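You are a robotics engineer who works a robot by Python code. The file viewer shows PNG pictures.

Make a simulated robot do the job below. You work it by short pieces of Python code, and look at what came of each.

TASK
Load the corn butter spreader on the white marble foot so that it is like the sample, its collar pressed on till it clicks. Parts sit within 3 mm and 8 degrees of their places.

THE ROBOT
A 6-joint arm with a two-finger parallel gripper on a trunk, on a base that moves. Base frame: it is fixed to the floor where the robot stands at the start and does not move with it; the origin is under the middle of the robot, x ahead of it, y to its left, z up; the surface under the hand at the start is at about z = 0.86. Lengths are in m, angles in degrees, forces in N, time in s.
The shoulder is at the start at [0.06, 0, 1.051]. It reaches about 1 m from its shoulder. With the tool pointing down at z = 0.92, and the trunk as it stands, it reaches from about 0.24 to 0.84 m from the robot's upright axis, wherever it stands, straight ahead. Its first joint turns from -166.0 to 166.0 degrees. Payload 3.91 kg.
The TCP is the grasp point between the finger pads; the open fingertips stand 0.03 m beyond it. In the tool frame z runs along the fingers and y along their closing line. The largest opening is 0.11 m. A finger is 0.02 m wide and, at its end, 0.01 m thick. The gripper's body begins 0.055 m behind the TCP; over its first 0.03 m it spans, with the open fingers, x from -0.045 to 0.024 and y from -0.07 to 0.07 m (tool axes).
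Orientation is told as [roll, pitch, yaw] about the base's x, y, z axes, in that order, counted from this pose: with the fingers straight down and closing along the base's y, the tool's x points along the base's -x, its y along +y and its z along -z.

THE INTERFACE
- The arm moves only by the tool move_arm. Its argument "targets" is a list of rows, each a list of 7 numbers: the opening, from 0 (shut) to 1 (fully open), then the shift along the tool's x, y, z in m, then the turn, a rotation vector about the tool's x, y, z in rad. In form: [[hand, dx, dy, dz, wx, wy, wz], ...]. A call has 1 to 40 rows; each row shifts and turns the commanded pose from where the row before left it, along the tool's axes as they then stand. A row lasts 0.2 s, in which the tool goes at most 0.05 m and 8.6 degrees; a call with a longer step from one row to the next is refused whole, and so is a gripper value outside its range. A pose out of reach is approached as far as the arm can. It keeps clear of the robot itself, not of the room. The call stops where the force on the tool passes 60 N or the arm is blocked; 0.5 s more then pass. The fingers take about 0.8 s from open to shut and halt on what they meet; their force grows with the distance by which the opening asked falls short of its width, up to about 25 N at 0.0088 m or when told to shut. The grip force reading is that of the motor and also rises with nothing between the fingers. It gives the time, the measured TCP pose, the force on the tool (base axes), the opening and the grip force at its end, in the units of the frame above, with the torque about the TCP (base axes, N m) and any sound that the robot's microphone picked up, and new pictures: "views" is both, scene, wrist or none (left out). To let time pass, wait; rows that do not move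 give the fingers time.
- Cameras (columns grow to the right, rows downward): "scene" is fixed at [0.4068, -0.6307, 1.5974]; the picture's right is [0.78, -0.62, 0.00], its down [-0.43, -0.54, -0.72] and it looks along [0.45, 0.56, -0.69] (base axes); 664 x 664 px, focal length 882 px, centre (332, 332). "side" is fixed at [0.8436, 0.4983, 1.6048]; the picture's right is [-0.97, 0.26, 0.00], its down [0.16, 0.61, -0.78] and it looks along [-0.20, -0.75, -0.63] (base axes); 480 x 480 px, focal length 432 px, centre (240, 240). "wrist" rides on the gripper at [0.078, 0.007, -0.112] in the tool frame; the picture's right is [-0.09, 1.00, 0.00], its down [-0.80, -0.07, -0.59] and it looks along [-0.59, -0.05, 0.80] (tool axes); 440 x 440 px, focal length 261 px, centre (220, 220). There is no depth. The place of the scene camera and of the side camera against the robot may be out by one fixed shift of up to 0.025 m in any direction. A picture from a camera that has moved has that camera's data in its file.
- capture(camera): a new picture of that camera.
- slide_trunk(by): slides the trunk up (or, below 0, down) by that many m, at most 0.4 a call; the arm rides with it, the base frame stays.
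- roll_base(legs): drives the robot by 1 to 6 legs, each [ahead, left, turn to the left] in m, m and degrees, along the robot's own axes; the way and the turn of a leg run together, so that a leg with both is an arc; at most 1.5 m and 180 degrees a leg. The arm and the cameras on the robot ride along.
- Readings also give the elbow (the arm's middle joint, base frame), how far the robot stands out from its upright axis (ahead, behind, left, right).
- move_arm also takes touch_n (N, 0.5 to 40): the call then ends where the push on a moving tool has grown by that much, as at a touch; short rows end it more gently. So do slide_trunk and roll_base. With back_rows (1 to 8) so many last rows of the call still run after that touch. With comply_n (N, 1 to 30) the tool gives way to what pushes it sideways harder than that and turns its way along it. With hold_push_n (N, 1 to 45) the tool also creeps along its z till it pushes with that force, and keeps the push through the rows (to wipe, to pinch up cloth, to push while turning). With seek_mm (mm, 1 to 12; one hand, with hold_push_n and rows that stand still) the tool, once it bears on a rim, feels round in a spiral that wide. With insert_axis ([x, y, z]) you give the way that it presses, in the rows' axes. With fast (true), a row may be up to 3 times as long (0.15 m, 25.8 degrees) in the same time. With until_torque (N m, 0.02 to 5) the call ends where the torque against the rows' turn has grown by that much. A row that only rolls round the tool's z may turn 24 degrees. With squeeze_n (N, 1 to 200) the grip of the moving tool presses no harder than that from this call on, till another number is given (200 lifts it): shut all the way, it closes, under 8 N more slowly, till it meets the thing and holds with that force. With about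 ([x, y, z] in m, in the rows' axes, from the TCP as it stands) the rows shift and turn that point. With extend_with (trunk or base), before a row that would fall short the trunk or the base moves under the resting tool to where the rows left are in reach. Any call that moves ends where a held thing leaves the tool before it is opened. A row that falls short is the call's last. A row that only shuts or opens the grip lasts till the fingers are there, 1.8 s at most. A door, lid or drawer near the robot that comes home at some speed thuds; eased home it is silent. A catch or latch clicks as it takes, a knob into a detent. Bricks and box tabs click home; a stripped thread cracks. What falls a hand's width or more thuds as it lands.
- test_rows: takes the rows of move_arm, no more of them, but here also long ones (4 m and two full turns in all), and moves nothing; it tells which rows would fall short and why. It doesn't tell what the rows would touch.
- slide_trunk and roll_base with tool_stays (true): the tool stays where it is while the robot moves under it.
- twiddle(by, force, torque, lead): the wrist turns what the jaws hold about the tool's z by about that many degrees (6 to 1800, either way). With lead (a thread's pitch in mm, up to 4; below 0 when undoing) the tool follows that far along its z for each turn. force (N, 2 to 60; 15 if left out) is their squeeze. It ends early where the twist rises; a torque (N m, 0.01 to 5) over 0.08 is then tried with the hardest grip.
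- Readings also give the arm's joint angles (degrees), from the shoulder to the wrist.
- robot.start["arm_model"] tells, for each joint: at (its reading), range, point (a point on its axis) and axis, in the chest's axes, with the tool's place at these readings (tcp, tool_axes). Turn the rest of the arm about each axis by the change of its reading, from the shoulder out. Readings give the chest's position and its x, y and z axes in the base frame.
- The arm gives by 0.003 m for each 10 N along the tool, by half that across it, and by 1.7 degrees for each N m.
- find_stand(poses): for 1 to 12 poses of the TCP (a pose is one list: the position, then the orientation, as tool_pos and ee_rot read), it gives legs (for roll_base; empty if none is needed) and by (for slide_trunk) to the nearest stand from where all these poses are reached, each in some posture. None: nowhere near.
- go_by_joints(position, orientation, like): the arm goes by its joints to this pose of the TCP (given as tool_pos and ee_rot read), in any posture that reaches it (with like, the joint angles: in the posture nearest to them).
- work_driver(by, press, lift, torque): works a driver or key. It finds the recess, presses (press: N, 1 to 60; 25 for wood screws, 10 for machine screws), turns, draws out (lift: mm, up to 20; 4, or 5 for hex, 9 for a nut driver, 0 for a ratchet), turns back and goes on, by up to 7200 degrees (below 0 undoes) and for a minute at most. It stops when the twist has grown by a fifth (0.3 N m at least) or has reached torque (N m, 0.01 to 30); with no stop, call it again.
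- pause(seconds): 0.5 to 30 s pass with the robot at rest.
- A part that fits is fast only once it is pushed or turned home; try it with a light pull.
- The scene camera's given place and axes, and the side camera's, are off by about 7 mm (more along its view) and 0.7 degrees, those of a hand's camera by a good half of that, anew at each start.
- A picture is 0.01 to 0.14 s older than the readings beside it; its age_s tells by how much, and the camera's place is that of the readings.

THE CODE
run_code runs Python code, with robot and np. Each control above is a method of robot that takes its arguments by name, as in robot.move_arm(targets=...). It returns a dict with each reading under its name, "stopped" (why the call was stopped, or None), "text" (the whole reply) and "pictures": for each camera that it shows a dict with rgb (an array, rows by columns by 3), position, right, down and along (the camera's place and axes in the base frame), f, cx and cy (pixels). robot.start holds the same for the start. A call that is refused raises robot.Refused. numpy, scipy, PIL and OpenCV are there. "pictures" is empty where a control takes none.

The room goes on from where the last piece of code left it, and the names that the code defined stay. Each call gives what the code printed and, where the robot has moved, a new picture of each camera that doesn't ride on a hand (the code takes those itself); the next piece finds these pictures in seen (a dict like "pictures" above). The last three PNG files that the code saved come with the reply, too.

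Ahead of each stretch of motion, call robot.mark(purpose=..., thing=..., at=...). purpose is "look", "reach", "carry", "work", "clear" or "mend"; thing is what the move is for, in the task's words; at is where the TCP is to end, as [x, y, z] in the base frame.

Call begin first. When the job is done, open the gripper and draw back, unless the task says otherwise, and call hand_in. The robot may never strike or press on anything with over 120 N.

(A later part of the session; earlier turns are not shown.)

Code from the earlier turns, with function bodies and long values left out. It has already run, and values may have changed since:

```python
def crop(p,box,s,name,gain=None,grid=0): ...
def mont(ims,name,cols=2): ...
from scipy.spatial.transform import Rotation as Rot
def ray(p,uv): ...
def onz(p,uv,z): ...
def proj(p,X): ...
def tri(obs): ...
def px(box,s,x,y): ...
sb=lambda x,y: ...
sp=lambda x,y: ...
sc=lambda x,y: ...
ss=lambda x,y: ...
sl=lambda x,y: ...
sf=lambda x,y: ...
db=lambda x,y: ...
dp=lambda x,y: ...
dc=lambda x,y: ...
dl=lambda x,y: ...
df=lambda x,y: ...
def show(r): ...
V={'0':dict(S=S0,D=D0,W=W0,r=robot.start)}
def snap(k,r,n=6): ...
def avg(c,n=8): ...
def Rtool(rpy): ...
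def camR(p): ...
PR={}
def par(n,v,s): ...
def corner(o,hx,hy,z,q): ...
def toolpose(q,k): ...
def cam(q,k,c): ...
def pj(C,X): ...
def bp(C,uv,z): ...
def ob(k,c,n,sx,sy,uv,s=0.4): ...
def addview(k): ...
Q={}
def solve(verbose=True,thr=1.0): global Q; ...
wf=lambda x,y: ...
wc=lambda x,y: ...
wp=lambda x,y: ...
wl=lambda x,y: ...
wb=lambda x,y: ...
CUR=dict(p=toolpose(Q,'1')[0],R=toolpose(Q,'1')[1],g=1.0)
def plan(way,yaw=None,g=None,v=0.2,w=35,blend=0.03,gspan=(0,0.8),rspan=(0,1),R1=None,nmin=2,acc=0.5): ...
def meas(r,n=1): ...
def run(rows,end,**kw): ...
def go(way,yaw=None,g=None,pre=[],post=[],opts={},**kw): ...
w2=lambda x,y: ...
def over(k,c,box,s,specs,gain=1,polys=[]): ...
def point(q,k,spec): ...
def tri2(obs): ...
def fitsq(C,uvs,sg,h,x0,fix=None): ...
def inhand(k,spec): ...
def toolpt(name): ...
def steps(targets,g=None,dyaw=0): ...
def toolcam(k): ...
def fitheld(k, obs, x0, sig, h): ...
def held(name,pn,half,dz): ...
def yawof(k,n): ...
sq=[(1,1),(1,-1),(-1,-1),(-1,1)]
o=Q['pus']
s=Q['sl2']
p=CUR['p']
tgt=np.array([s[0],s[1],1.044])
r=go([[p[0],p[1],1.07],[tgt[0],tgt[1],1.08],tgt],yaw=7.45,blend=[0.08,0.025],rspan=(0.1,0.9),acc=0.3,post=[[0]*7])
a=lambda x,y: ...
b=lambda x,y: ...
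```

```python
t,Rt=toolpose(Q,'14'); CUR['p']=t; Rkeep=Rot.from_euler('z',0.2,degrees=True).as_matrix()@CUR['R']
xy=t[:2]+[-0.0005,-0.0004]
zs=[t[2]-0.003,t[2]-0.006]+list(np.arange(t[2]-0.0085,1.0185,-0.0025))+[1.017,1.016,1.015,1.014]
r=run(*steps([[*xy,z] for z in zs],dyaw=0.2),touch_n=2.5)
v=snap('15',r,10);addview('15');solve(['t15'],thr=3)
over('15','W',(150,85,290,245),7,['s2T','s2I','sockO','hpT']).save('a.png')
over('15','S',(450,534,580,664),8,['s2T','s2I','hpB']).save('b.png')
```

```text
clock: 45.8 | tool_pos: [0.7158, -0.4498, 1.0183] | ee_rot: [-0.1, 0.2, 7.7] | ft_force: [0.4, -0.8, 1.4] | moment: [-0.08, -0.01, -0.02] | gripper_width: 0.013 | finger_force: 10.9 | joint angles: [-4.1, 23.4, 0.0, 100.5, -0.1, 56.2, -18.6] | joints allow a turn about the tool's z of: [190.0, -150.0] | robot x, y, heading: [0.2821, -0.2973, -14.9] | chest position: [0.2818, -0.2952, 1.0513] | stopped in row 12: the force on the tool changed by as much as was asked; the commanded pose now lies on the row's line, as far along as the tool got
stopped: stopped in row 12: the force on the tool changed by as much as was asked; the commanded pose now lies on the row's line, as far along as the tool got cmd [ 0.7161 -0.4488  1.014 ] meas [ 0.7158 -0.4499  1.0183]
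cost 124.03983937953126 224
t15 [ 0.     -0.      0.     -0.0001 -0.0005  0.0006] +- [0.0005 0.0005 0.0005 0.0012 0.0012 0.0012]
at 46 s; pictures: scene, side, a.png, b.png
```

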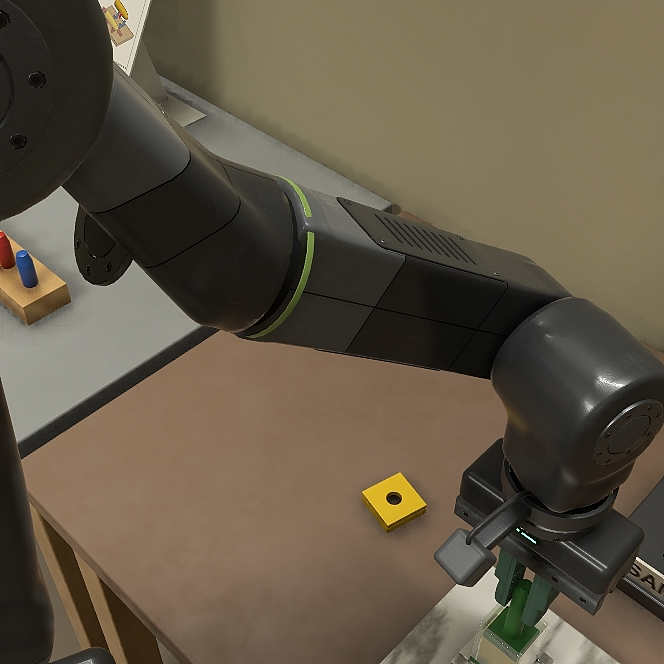

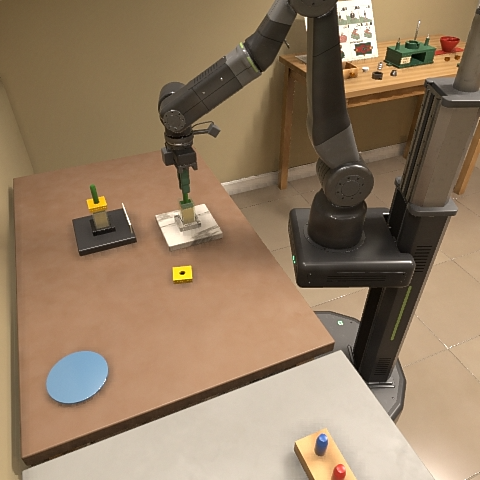

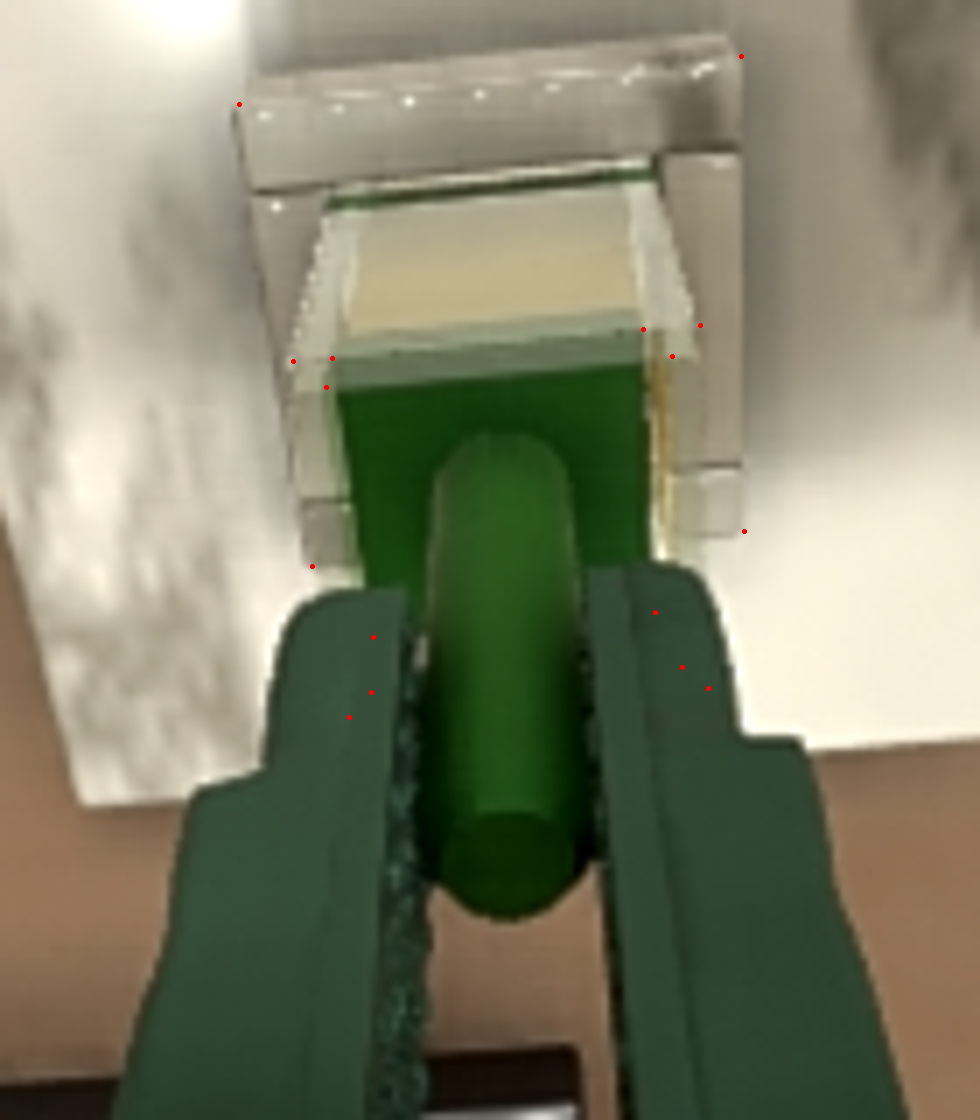

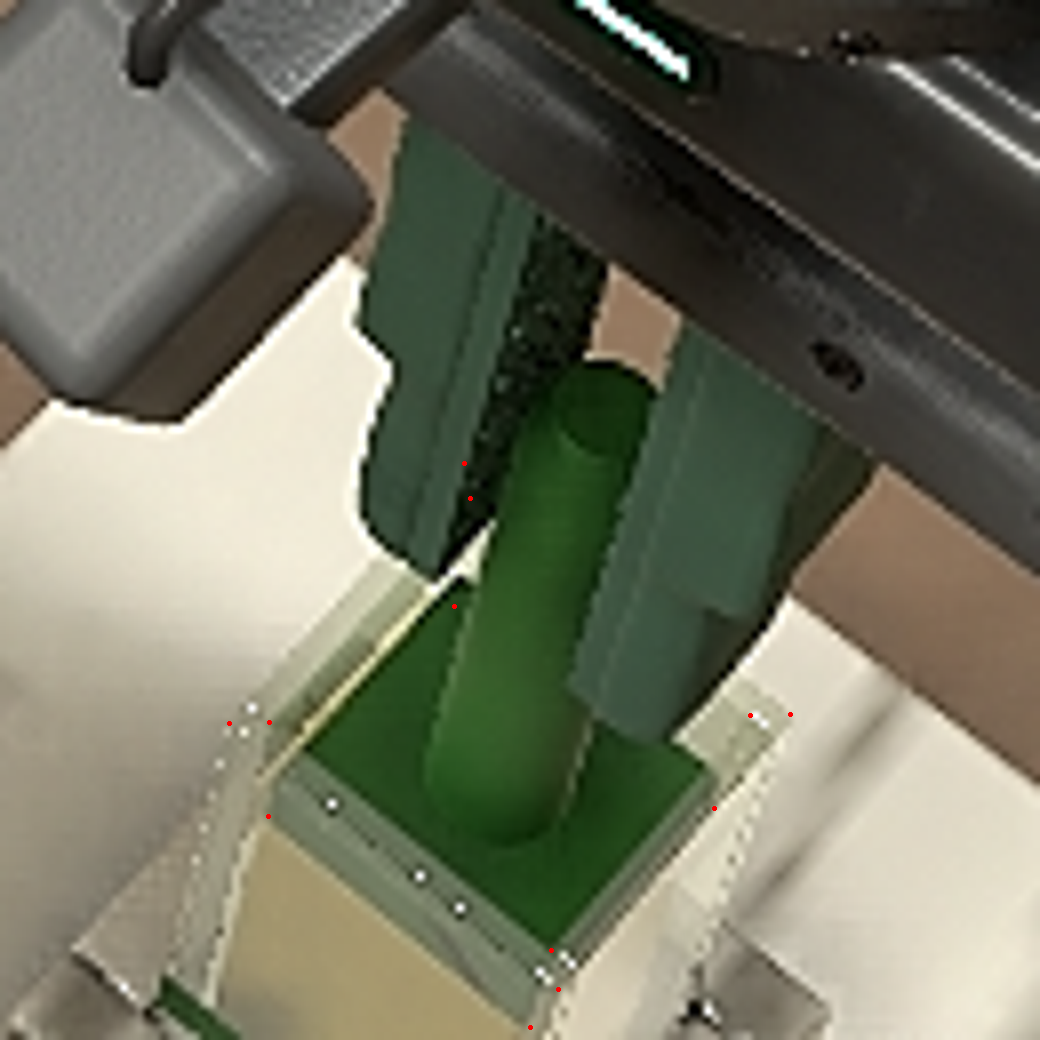

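```python
CUR['p']=np.array([0.7157,-0.4493,1.0183]); CUR['R']=Rkeep; p=CUR['p']
robot.mark(purpose='clear',thing='green pusher',at=[float(x) for x in p])
rows,end=steps([p+[0.0003,0.0004,-0.0008]]); end['g']=0.26
r=run(rows+[[0.26,0,0,0,0,0,0]],end)
assert r['gripper_width']>0.022
v=snap('16',r,10)
o=Q['col'];p=CUR['p']
robot.mark(purpose='reach',thing='yellow collar',at=[float(o[0]),float(o[1]),0.893])
r=go([[p[0],p[1],1.078],[o[0],o[1],1.035],[o[0],o[1],0.925]],yaw=o[2],g=0.62,gspan=(0.05,0.7),blend=[0.025,0.08],rspan=(0.15,0.85),acc=0.4)
v=snap('17',r,10);addview('17');solve(['t17'],thr=3)
over('17','W',(150,95,290,235),8,['colT','colB','fing']).save('a.png')
mont([over('17','S',(345,440,445,540),7,['colT','fing']),over('17','S',(465,564,565,664),7,['s2T'])],'b.png')
crop(V['16']['W'],(150,85,290,245),7,'c.png',1)
```

```text
clock: 46.7 | tool_pos: [0.7155, -0.4498, 1.0159] | ee_rot: [-0.1, 0.2, 7.7] | ft_force: [-0.5, 0.9, -0.7] | moment: [-0.03, 0.03, 0.02] | gripper_width: 0.0292 | finger_force: 0.0 | joint angles: [-4.2, 23.6, 0.0, 100.5, 0.0, 56.1, -18.5] | joints allow a turn about the tool's z of: [190.0, -150.0] | robot x, y, heading: [0.2821, -0.2973, -14.9] | chest position: [0.2818, -0.2952, 1.0513]
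stopped: None cmd [ 0.716  -0.4489  1.0175] meas [ 0.716  -0.4498  1.0167]
clock: 49.4 | tool_pos: [0.7655, -0.2643, 0.9245] | ee_rot: [0.1, 0.1, -6.5] | ft_force: [-0.8, 0.2, -0.2] | moment: [-0.01, 0.0, -0.02] | gripper_width: 0.0671 | finger_force: 0.0 | joint angles: [-30.0, 36.2, 0.0, 100.8, 0.3, 42.9, 21.2] | joints allow a turn about the tool's z of: [150.0, -190.0] | robot x, y, heading: [0.2821, -0.2973, -14.9] | chest position: [0.2816, -0.295, 1.051]
stopped: None cmd [ 0.7635 -0.2641  0.925 ] meas [ 0.7647 -0.2637  0.9239]
cost 127.10776150619665 224
t17 [-0.0006  0.0005 -0.0005 -0.0004 -0.0008 -0.0009] +- [0.0005 0.0005 0.0005 0.0012 0.0012 0.0012]
at 49 s; pictures: scene, side, a.png, b.png, c.png
```

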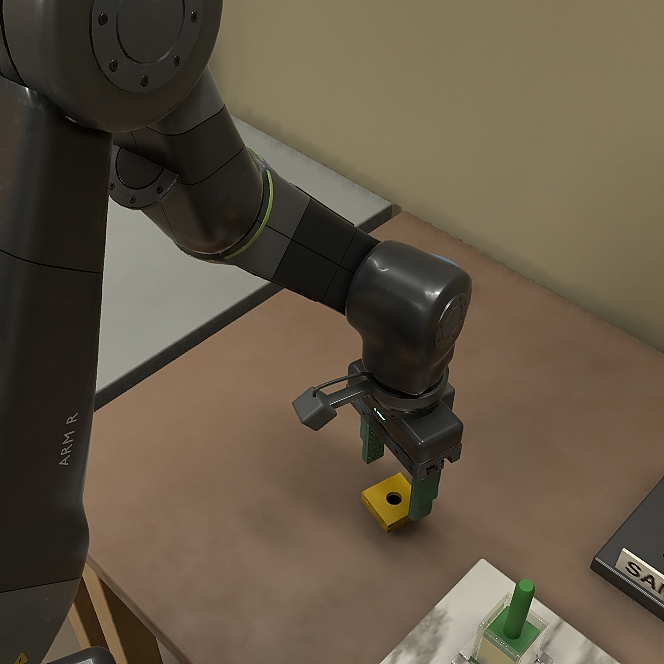

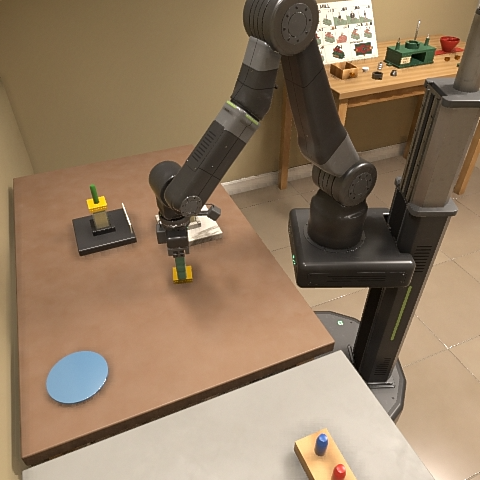

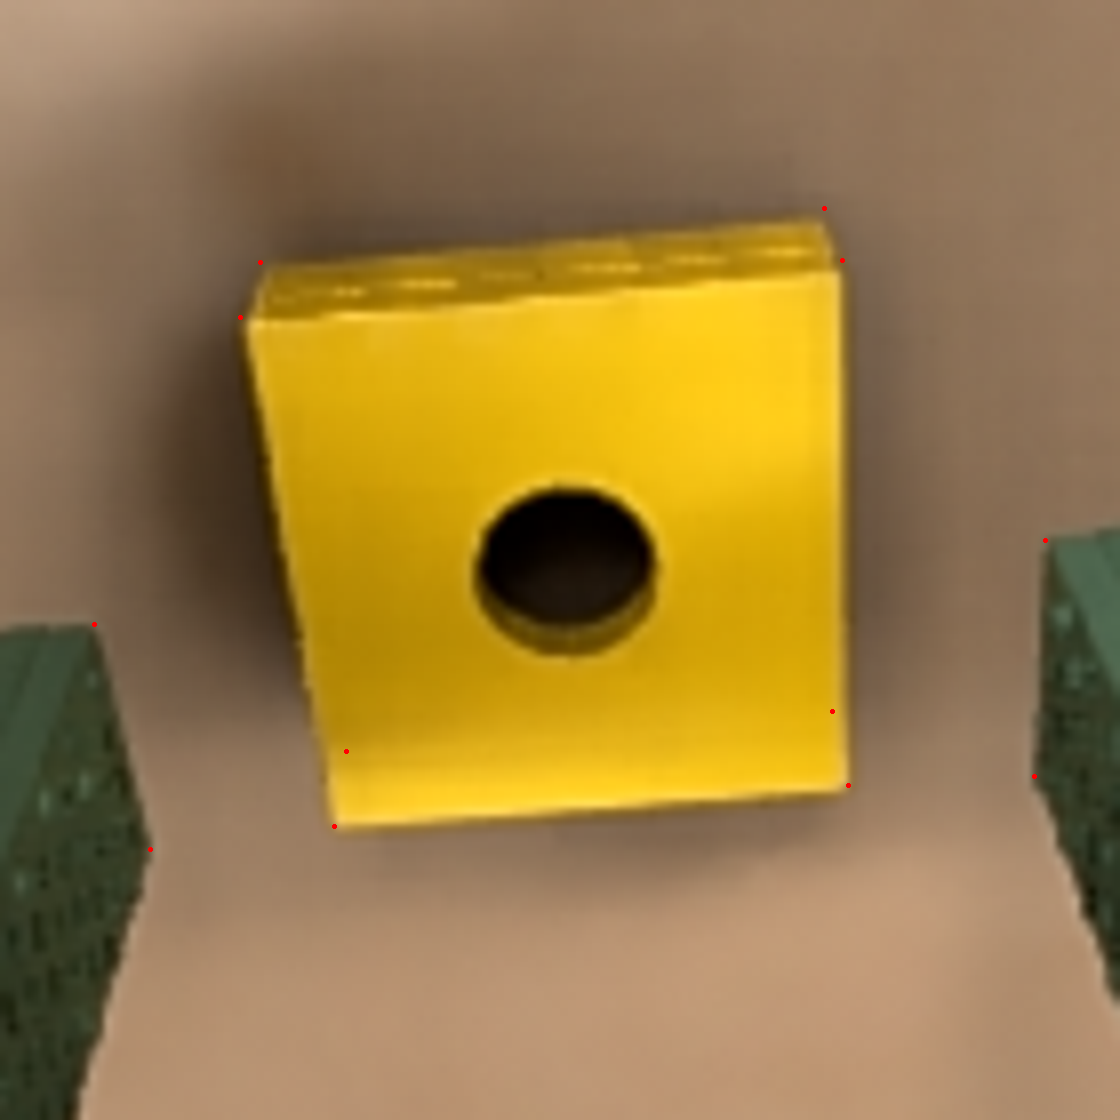

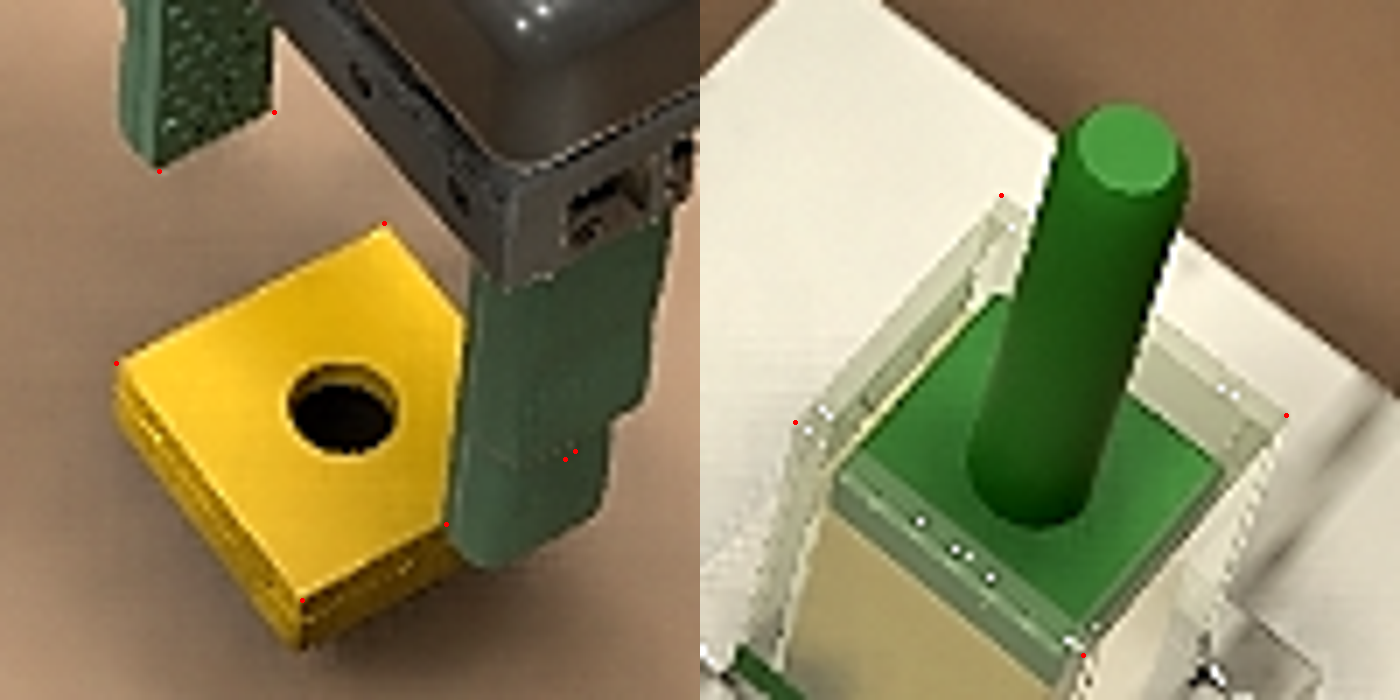

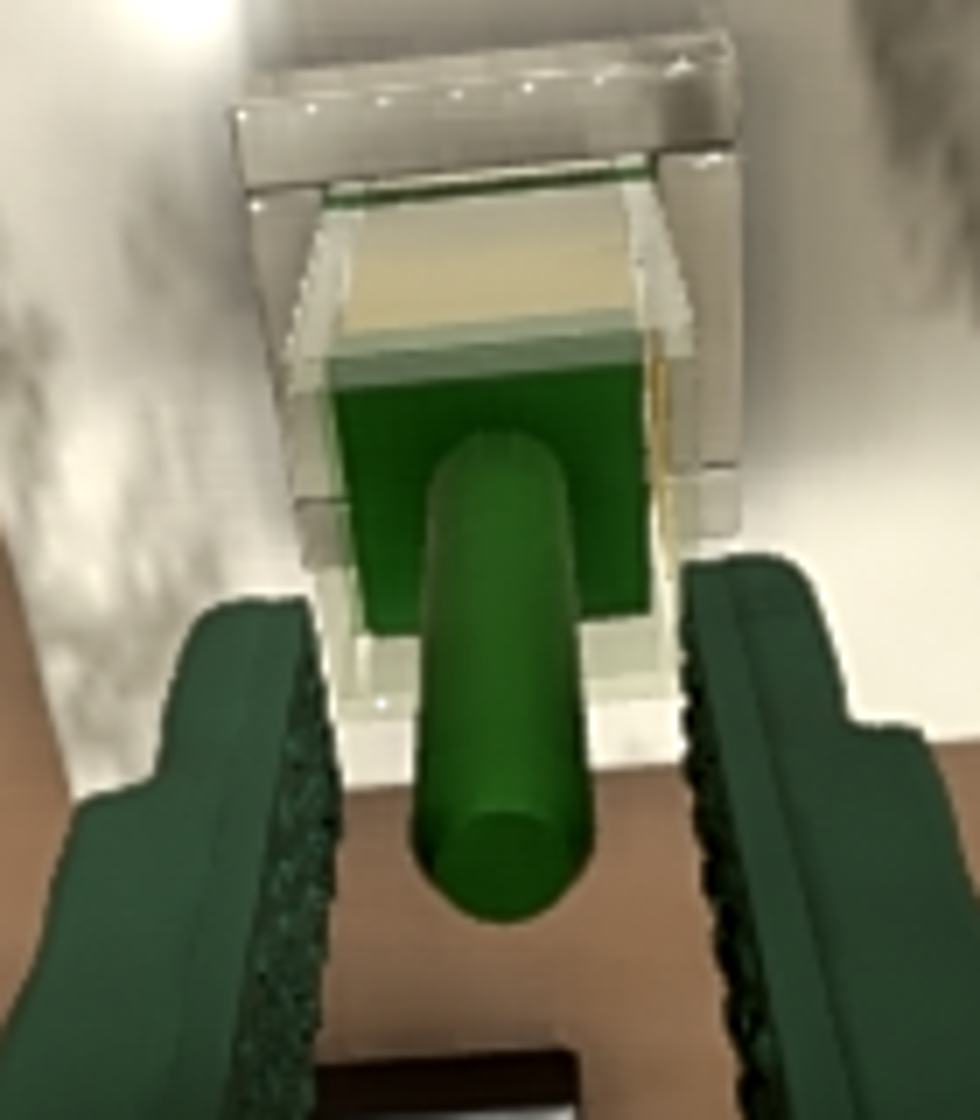

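```python
a=lambda x,y:px((150,95),8,x,y)
for n,sx,sy,uv in [('colT',-1,-1,a(243,323)),('colT',-1,1,a(843,269)),('colT',1,1,a(848,790)),('colT',1,-1,a(335,830)),('colB',-1,-1,a(264,270)),('colB',-1,1,a(826,218)),('colT',0,0,a(566,572))]: ob('17','W',n,sx,sy,uv,0.3)
del PR['t15']; addview('16')
par('stem',[0.716,-0.449,1.0135],0.002)
a=lambda x,y:px((150,85),7,x,y)
for n,sx,sy,uv in [('stem',0,0,a(504,867)),('sockO',-1,-1,a(229,108)),('sockO',-1,1,a(737,59)),('sockO',1,1,a(739,535)),('s2T',-1,-1,a(285,364)),('s2T',-1,1,a(694,326))]: ob('16','W',n,sx,sy,uv,0.4)
ob('17','S','stem',0,0,px((465,564),7,428,149))
solve(['t16','t17','col','stem','sl2','table'],thr=1.2)
t,Rt=toolpose(Q,'17'); print(t,inhand('17',('colT',0,0)))
o=Q['col']; CUR['p']=(CUR['p']+t)/2
r=go([[o[0],o[1],0.893]],g=0.52,v=0.07,post=[[0,0,0,0,0,0,0]],opts=dict(squeeze_n=200))
v=snap('18',r,6)
crop(V['18']['W'],(150,110,290,250),8,'c.png',1)
assert 0.042<r['gripper_width']<0.048
s=(Q['sl2'][:2]+Q['stem'][:2])/2;p=CUR['p']; tgt=np.array([s[0],s[1],1.054])
robot.mark(purpose='carry',thing='yellow collar, over the stem onto the sleeve',at=[float(s[0]),float(s[1]),0.985])
r=go([[p[0],p[1],1.085],[tgt[0],tgt[1],1.085],tgt],yaw=7.45,blend=[0.09,0.022],rspan=(0.1,0.9),acc=0.3,post=[[0]*7])
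v=snap('19',r,16);addview('19');solve(['t19'],thr=3)
over('19','W',(140,70,300,250),6,['s2T','s2I','sockO']).save('a.png')
over('19','S',(450,510,600,664),7,['s2T','fing']).save('b.png')
```

```text
cost 133.2013435081036 238
table [0.8604] +- [0.0006]
col [ 0.7636 -0.2641 -6.8654  0.0228  0.0132] +- [0.0003 0.0002 0.1494 0.0001 0.0003]
sl2 [ 0.7163 -0.4489  7.4621  0.095 ] +- [0.0003 0.0002 0.1585 0.002 ]
t17 [-0.001   0.0005 -0.0005 -0.0005 -0.0004 -0.0007] +- [0.0003 0.0002 0.0004 0.0012 0.0012 0.0012]
t16 [ 0.0006  0.0005  0.0008  0.0007  0.0003 -0.0006] +- [0.0002 0.0002 0.0004 0.0011 0.0011 0.0012]
stem [ 0.7164 -0.4494  1.014 ] +- [0.0007 0.0003 0.0011]
  res 0 D ('slvT', -1, 1) [ 1.1038 -1.0549]
  res 0 S ('T_c', 0, 0) [-1.113  -0.7724]
  res 0 W ('T_c', 0, 0) [-1.7601  1.9051]
[ 0.7645 -0.2638  0.924 ] [ 0.0008 -0.0005  0.0504]
clock: 51.6 | tool_pos: [0.7633, -0.2631, 0.8928] | ee_rot: [-0.3, 0.2, -6.9] | ft_force: [-1.1, 0.4, 1.9] | moment: [0.06, 0.01, 0.01] | gripper_width: 0.0451 | finger_force: 24.8 | joint angles: [-30.1, 40.0, 0.0, 101.8, -0.2, 38.4, 22.0] | joints allow a turn about the tool's z of: [150.0, -190.0] | robot x, y, heading: [0.2821, -0.2973, -14.9] | chest position: [0.2816, -0.295, 1.051]
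stopped: None cmd [ 0.7636 -0.2641  0.893 ] meas [ 0.764  -0.2633  0.8926]
clock: 54.6 | tool_pos: [0.7172, -0.4502, 1.0538] | ee_rot: [0.0, 0.2, 7.4] | ft_force: [-0.5, 0.3, -0.9] | moment: [0.01, -0.02, 0.0] | gripper_width: 0.0451 | finger_force: 25.2 | joint angles: [-4.2, 20.3, 0.0, 97.6, -0.1, 62.2, -18.1] | joints allow a turn about the tool's z of: [190.0, -150.0] | robot x, y, heading: [0.2821, -0.2973, -14.9] | chest position: [0.2814, -0.2946, 1.0507]
stopped: None cmd [ 0.7163 -0.4492  1.054 ] meas [ 0.7177 -0.4502  1.0539]
cost 135.43504616160257 238
t19 [ 0.0004 -0.0001  0.0001 -0.0008 -0.0003 -0.0019] +- [0.0005 0.0005 0.0005 0.0012 0.0012 0.0012]
at 55 s; pictures: scene, side, c.png, a.png, b.png
```

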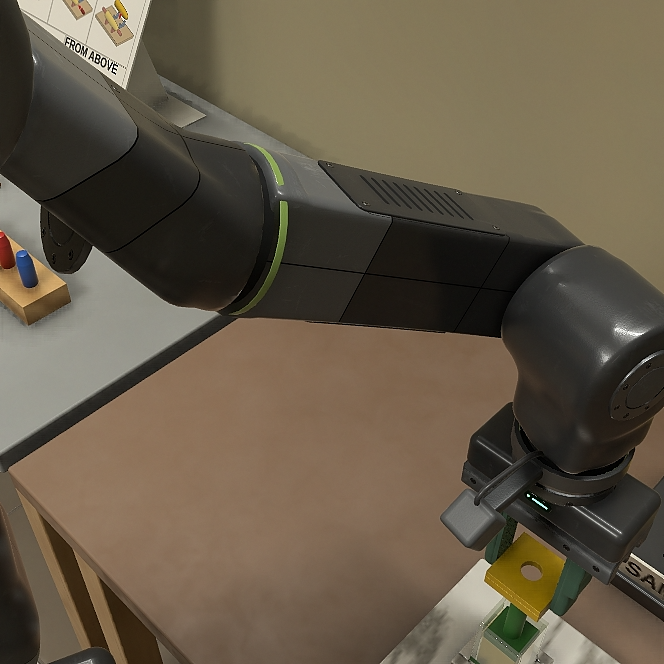

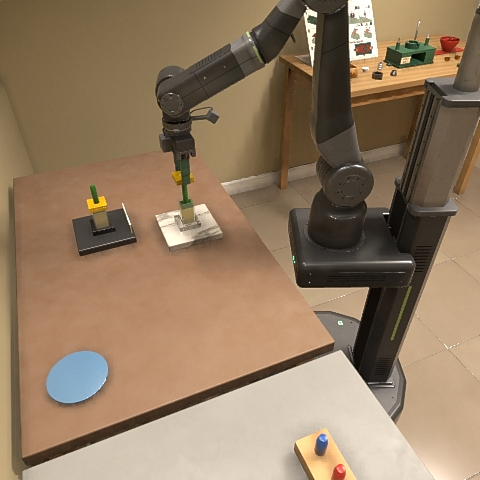

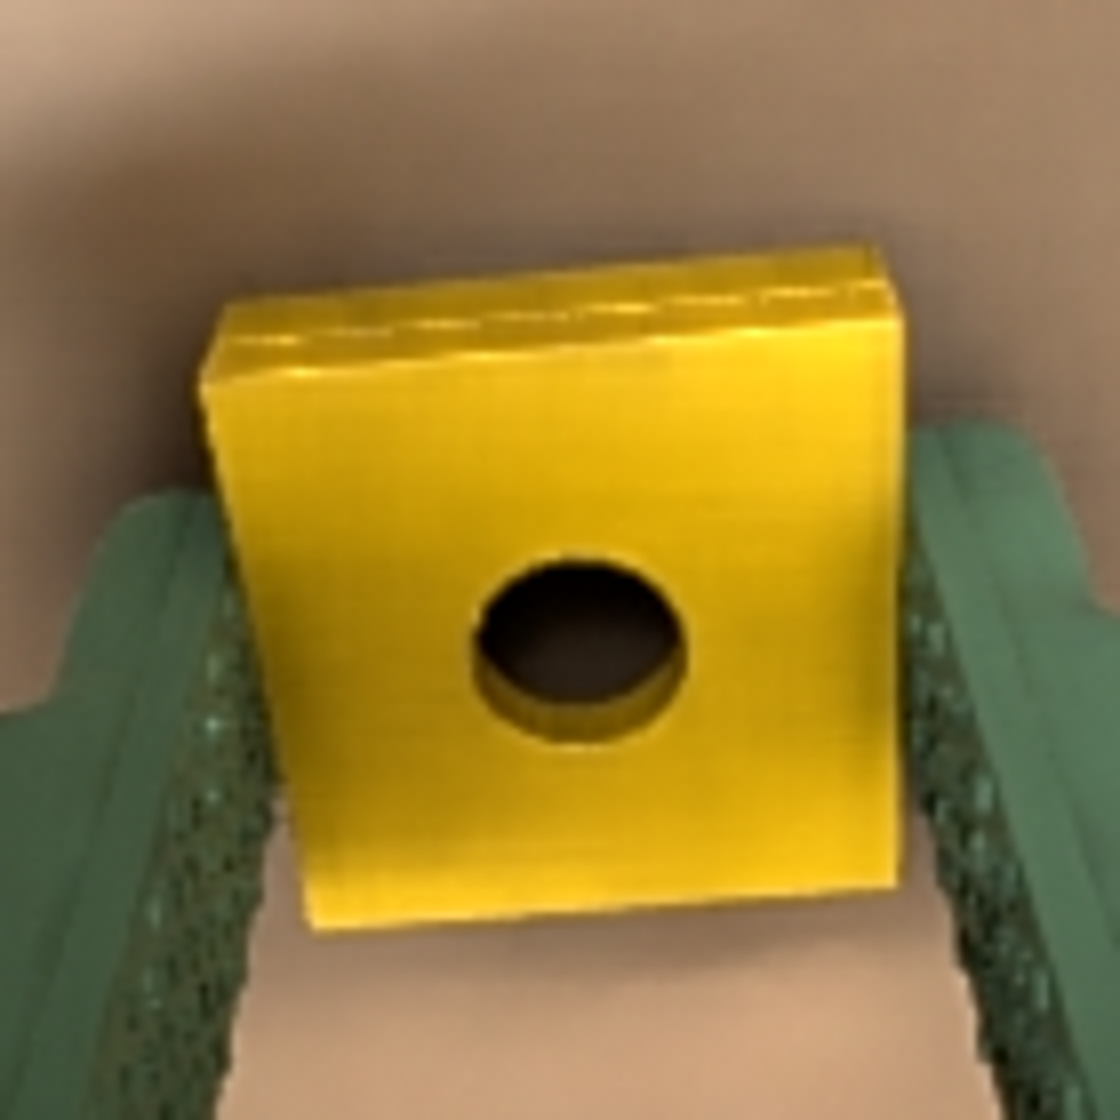

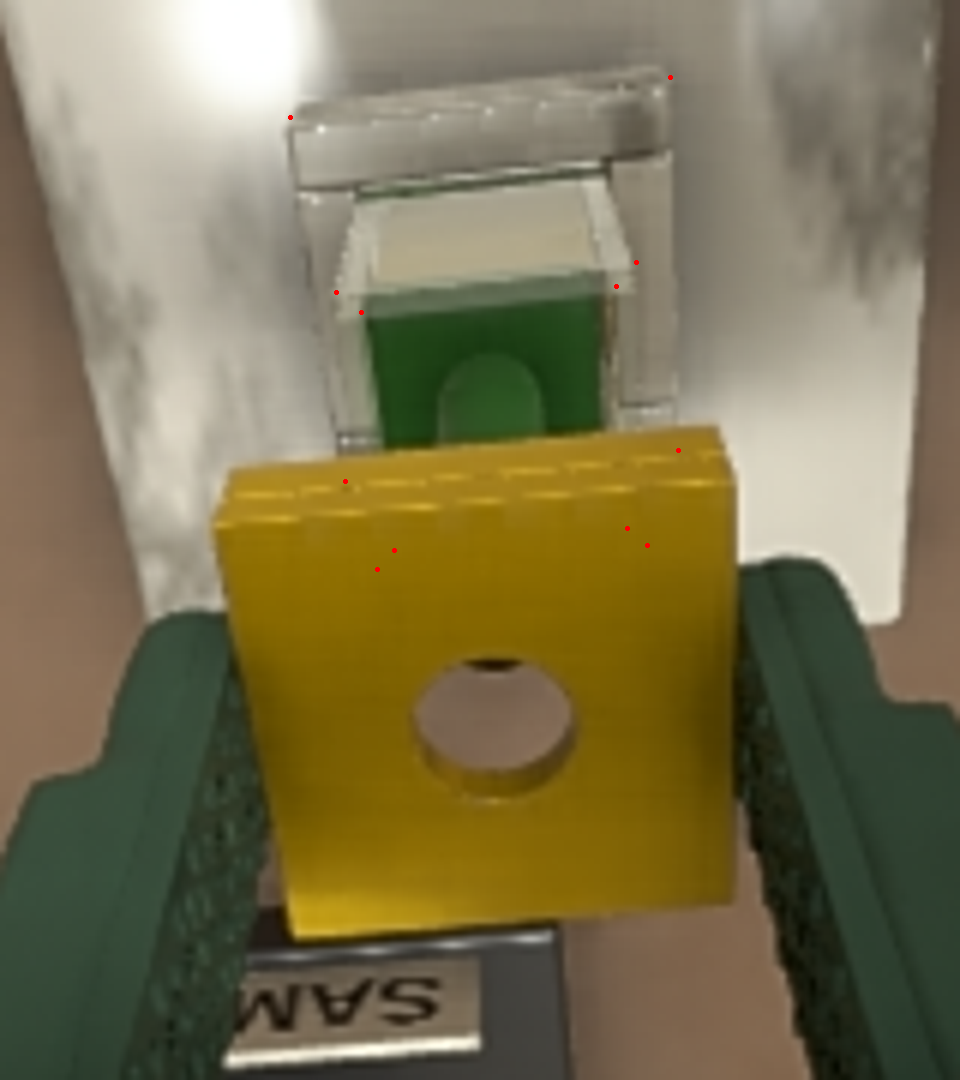

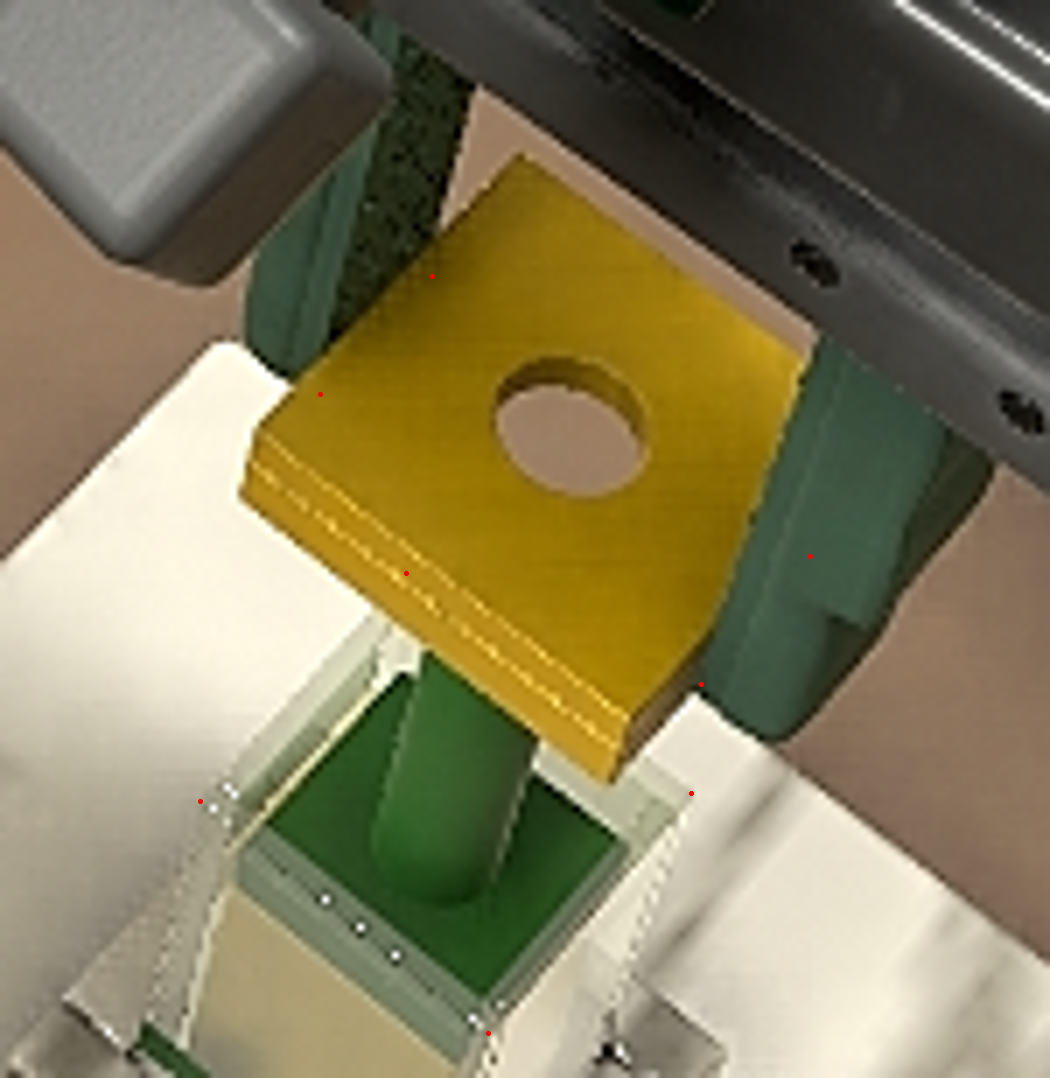

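```python
par('hc',[0,0,0.0192,0,0,0],[.002,.0005,.0007,.3,.4,.3])
held('hcT','hc',lambda q:q['col'][3],lambda q:0); held('hcB','hc',lambda q:q['col'][3],lambda q:q['col'][4])
a=lambda x,y:px((140,70),6,x,y); b=lambda x,y:px((450,510),7,x,y)
for n,sx,sy,uv in [('hcT',-1,-1,a(210,528)),('hcT',-1,1,a(740,478)),('hcT',1,1,a(733,905)),('hcT',1,-1,a(293,941)),('hcB',-1,-1,a(231,469)),('hcB',-1,1,a(718,424)),('hcT',0,0,a(495,728)),
 ('s2T',-1,-1,a(333,297)),('s2T',-1,1,a(634,266)),('s2I',-1,-1,a(358,318)),('s2I',-1,1,a(613,292)),('sockO',-1,-1,a(287,123)),('sockO',-1,1,a(668,82)),('footT',1,1,a(901,623))]: ob('19','W',n,sx,sy,uv,0.35)
for n,sx,sy,uv in [('hcT',-1,1,b(254,431)),('hcT',-1,-1,b(630,722)),('hcT',1,1,b(523,151)),('hcB',-1,1,b(238,496)),('hcB',-1,-1,b(609,786)),('hcT',0,0,b(571,426))]: ob('19','S',n,sx,sy,uv,0.35)
solve(['t19','hc','sl2','stem'],thr=0.9)
print(point(Q,'19',('hcT',0,0)),point(Q,'19',('hcB',0,0)),point(Q,'19',('s2T',0,0)),yawof('19','hcB'),yawof('19','s2T'),toolpose(Q,'19')[0])
print([point(Q,'19',('hcB',*s)) for s in sq])
```

```text
cost 146.28821246460248 258
sl2 [ 0.7163 -0.4489  7.4718  0.095 ] +- [0.0003 0.0002 0.1505 0.002 ]
stem [ 0.7165 -0.4495  1.0142] +- [0.0007 0.0003 0.0011]
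t19 [-0.      0.0002 -0.0005 -0.0004 -0.0003 -0.0024] +- [0.0002 0.0002 0.0003 0.001  0.001  0.0011]
hc [-0.0005  0.0001  0.0198  0.1339 -0.2345  0.2347] +- [0.0003 0.0001 0.0005 0.2433 0.2904 0.1457]
  res 0 D ('slvT', -1, 1) [ 1.1146 -1.077 ]
  res 0 S ('slvB', -1, 1) [-0.3378  0.8596]
  res 0 S ('T_c', 0, 0) [-1.0925 -0.794 ]
  res 0 W ('T_c', 0, 0) [-1.7265  1.7994]
[ 0.7176 -0.4499  1.0335] [ 0.7176 -0.4499  1.0203] [ 0.7163 -0.4489  0.9565] 7.028126501667902 7.471757903794509 [ 0.7172 -0.45    1.0533]
[array([ 0.7374, -0.4245,  1.0203]), array([ 0.743 , -0.4697,  1.0204]), array([ 0.6978, -0.4753,  1.0204]), array([ 0.6922, -0.4301,  1.0202])]
at 55 s; pictures: none, as the robot has not moved
```

```python
t,Rt=toolpose(Q,'19'); CUR['p']=t; Rkeep=Rot.from_euler('z',0.3,degrees=True).as_matrix()@CUR['R']
xy=t[:2]+[-0.0012,0.0006]
zs=list(np.arange(t[2]-0.004,1.030,-0.004))
zs+=list(np.linspace(zs[-1],0.994,9)[1:])+list(np.arange(0.992,0.9815,-0.002))+[0.9805]
r=run(*steps([[*xy,z] for z in zs],dyaw=0.3),touch_n=3)
v=snap('20',r,16);addview('20');solve(['t20'],thr=3)
over('20','W',(140,70,300,250),6,['s2T','sockI','sockO','hcT']).save('a.png')
over('20','S',(450,534,580,664),8,['s2T','hcT','hcB']).save('b.png')
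```

```text
clock: 58.4 | tool_pos: [0.7154, -0.4491, 0.9914] | ee_rot: [0.0, 0.2, 7.7] | ft_force: [-0.9, 0.3, -0.2] | moment: [-0.01, -0.03, -0.02] | gripper_width: 0.0451 | finger_force: 24.8 | joint angles: [-4.3, 26.1, 0.0, 102.3, -0.1, 51.8, -18.4] | joints allow a turn about the tool's z of: [190.0, -150.0] | robot x, y, heading: [0.2821, -0.2973, -14.9] | chest position: [0.2815, -0.2946, 1.0506] | stopped in row 17: the force on the tool changed by as much as was asked; the commanded pose now lies on the row's line, as far along as the tool got
stopped: stopped in row 17: the force on the tool changed by as much as was asked; the commanded pose now lies on the row's line, as far along as the tool got cmd [ 0.716  -0.4494  0.9805] meas [ 0.716  -0.4485  0.9914]
cost 148.40487711843454 258
t20 [ 0.0005  0.0005  0.     -0.001  -0.      0.0004] +- [0.0005 0.0005 0.0005 0.0012 0.0012 0.0012]
at 58 s; pictures: scene, side, a.png, b.png
```

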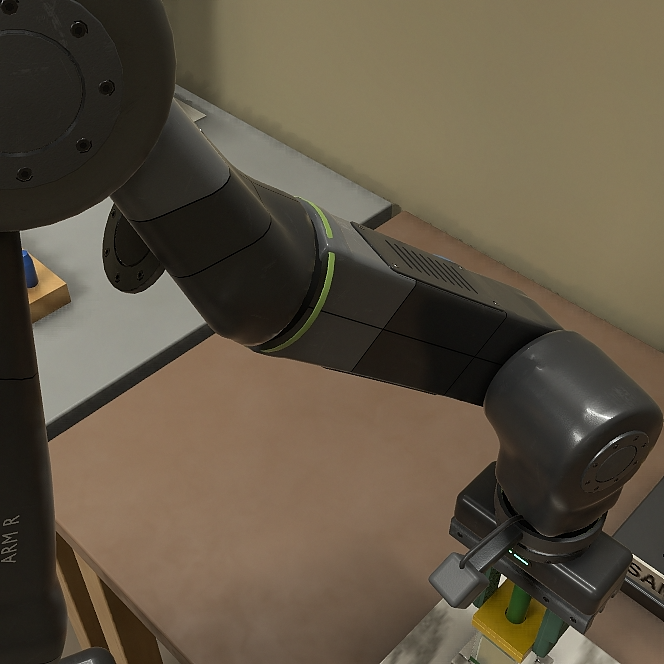

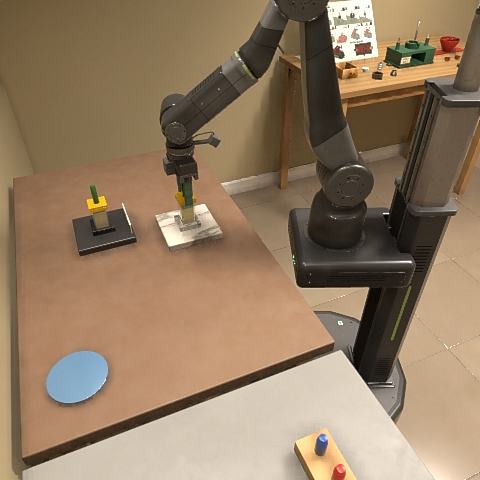

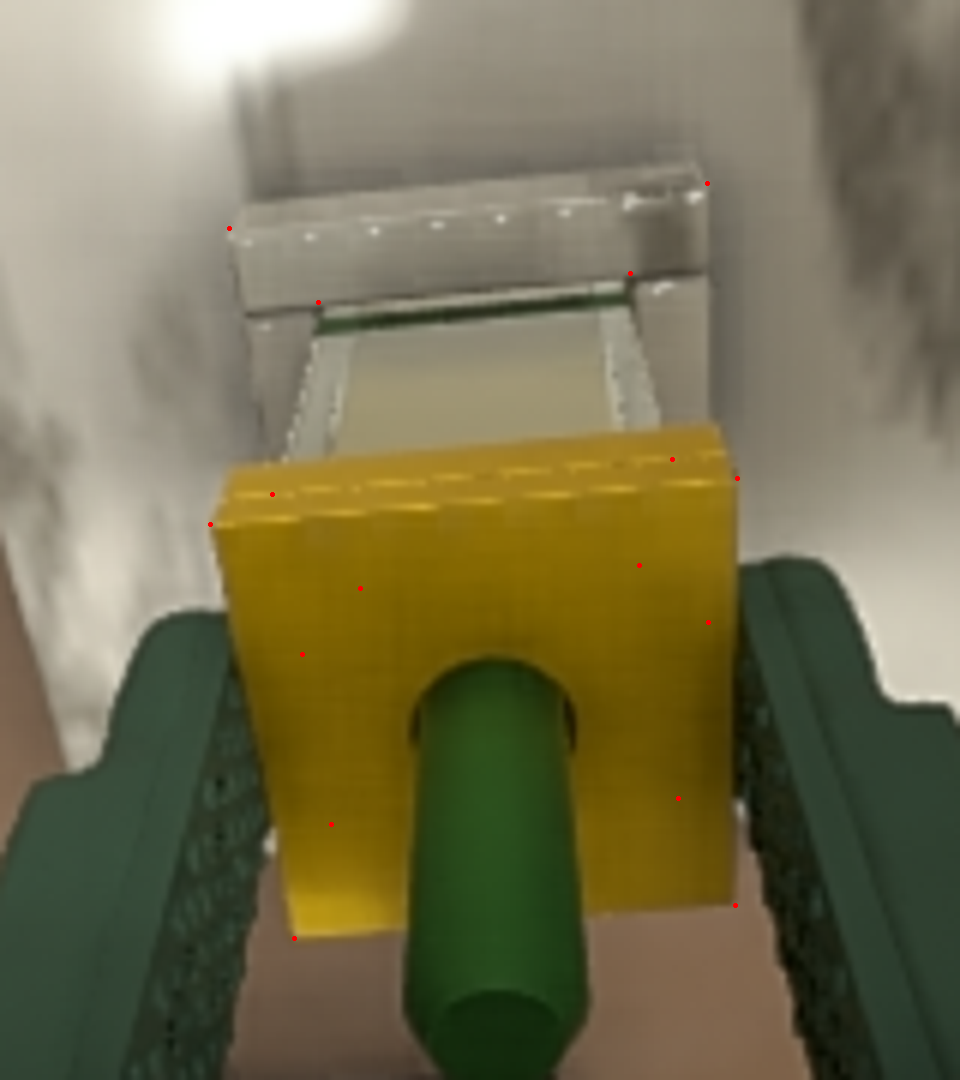

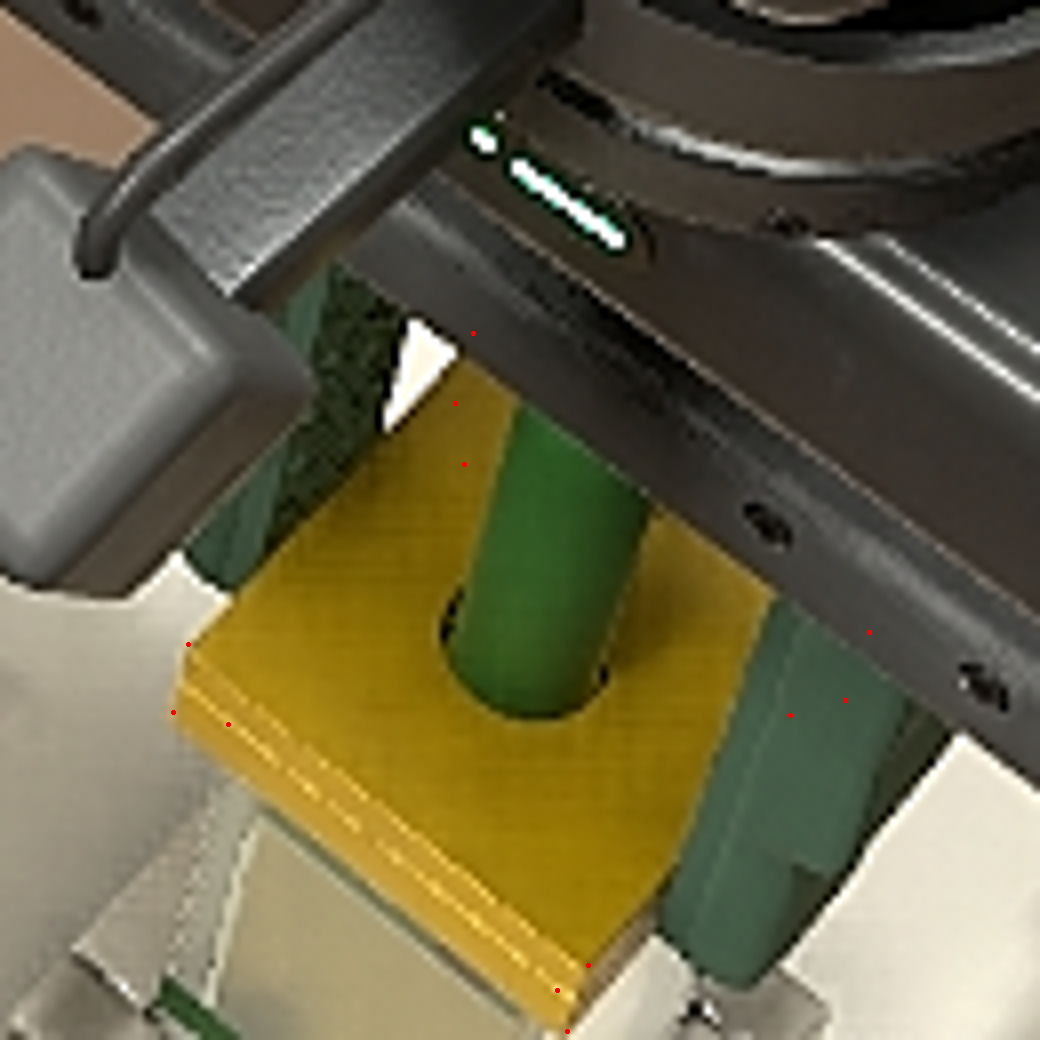

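```python
a=lambda x,y:px((140,70),6,x,y); b=lambda x,y:px((450,534),8,x,y)
for n,sx,sy,uv in [('sockO',-1,-1,a(229,234)),('sockO',-1,1,a(709,188)),('sockI',-1,-1,a(319,306)),('sockI',-1,1,a(632,277))]: ob('20','W',n,sx,sy,uv,0.35)
for n,sx,sy,uv in [('hcT',-1,1,b(186,649)),('hcT',-1,-1,b(586,968)),('hcB',-1,1,b(171,717)),('hcB',-1,-1,b(565,1036))]: ob('20','S',n,sx,sy,uv,0.35)
solve(['t20','hc','sl2','stem'],thr=1.2)
print(point(Q,'20',('hcT',0,0)),point(Q,'20',('hcB',0,0)),point(Q,'20',('s2T',0,0)),yawof('20','hcB'),yawof('20','s2T'),toolpose(Q,'20')[0])
def edges(k):
    return [[point(Q,k,('s2T',sx,sy)),point(Q,k,('s2T',sx,sy))-[0,0,0.058]] for sx,sy in [(-1,1),(-1,-1),(1,-1)]]
mont([over(k,'W',(175,110,265,160),13,['s2T','sockI'],polys=edges(k)[:2]) for k in ['20','11']],'a.png',1)
mont([over(k,'S',(460,614,550,664),13,['s2T'],polys=edges(k)) for k in ['20','17']],'b.png',1)
over('20','D',(160,175,215,235),17,['hcT','hcB'],polys=edges('20')).save('c.png')
```

```text
cost 149.3977868439899 266
sl2 [ 0.7163 -0.4489  7.4752  0.095 ] +- [0.0003 0.0002 0.1504 0.002 ]
stem [ 0.7165 -0.4495  1.0142] +- [0.0007 0.0003 0.0011]
hc [-0.0005  0.0001  0.0198  0.1572 -0.2344  0.2339] +- [0.0003 0.0001 0.0005 0.2356 0.2816 0.1406]
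t20 [ 0.0002  0.0004 -0.0002 -0.0011  0.0003  0.0004] +- [0.0002 0.0002 0.0004 0.0011 0.0011 0.0012]
  res 0 D ('slvT', -1, 1) [ 1.1169 -1.0743]
  res 0 S ('T_c', 0, 0) [-1.1003 -0.7987]
  res 0 W ('T_c', 0, 0) [-1.7536  1.8296]
[ 0.716  -0.4485  0.9714] [ 0.716  -0.4486  0.9582] [ 0.7163 -0.4489  0.9566] 7.486877097352929 7.475247640920499 [ 0.7156 -0.4487  0.9912]
at 58 s; pictures: a.png, b.png, c.png
```

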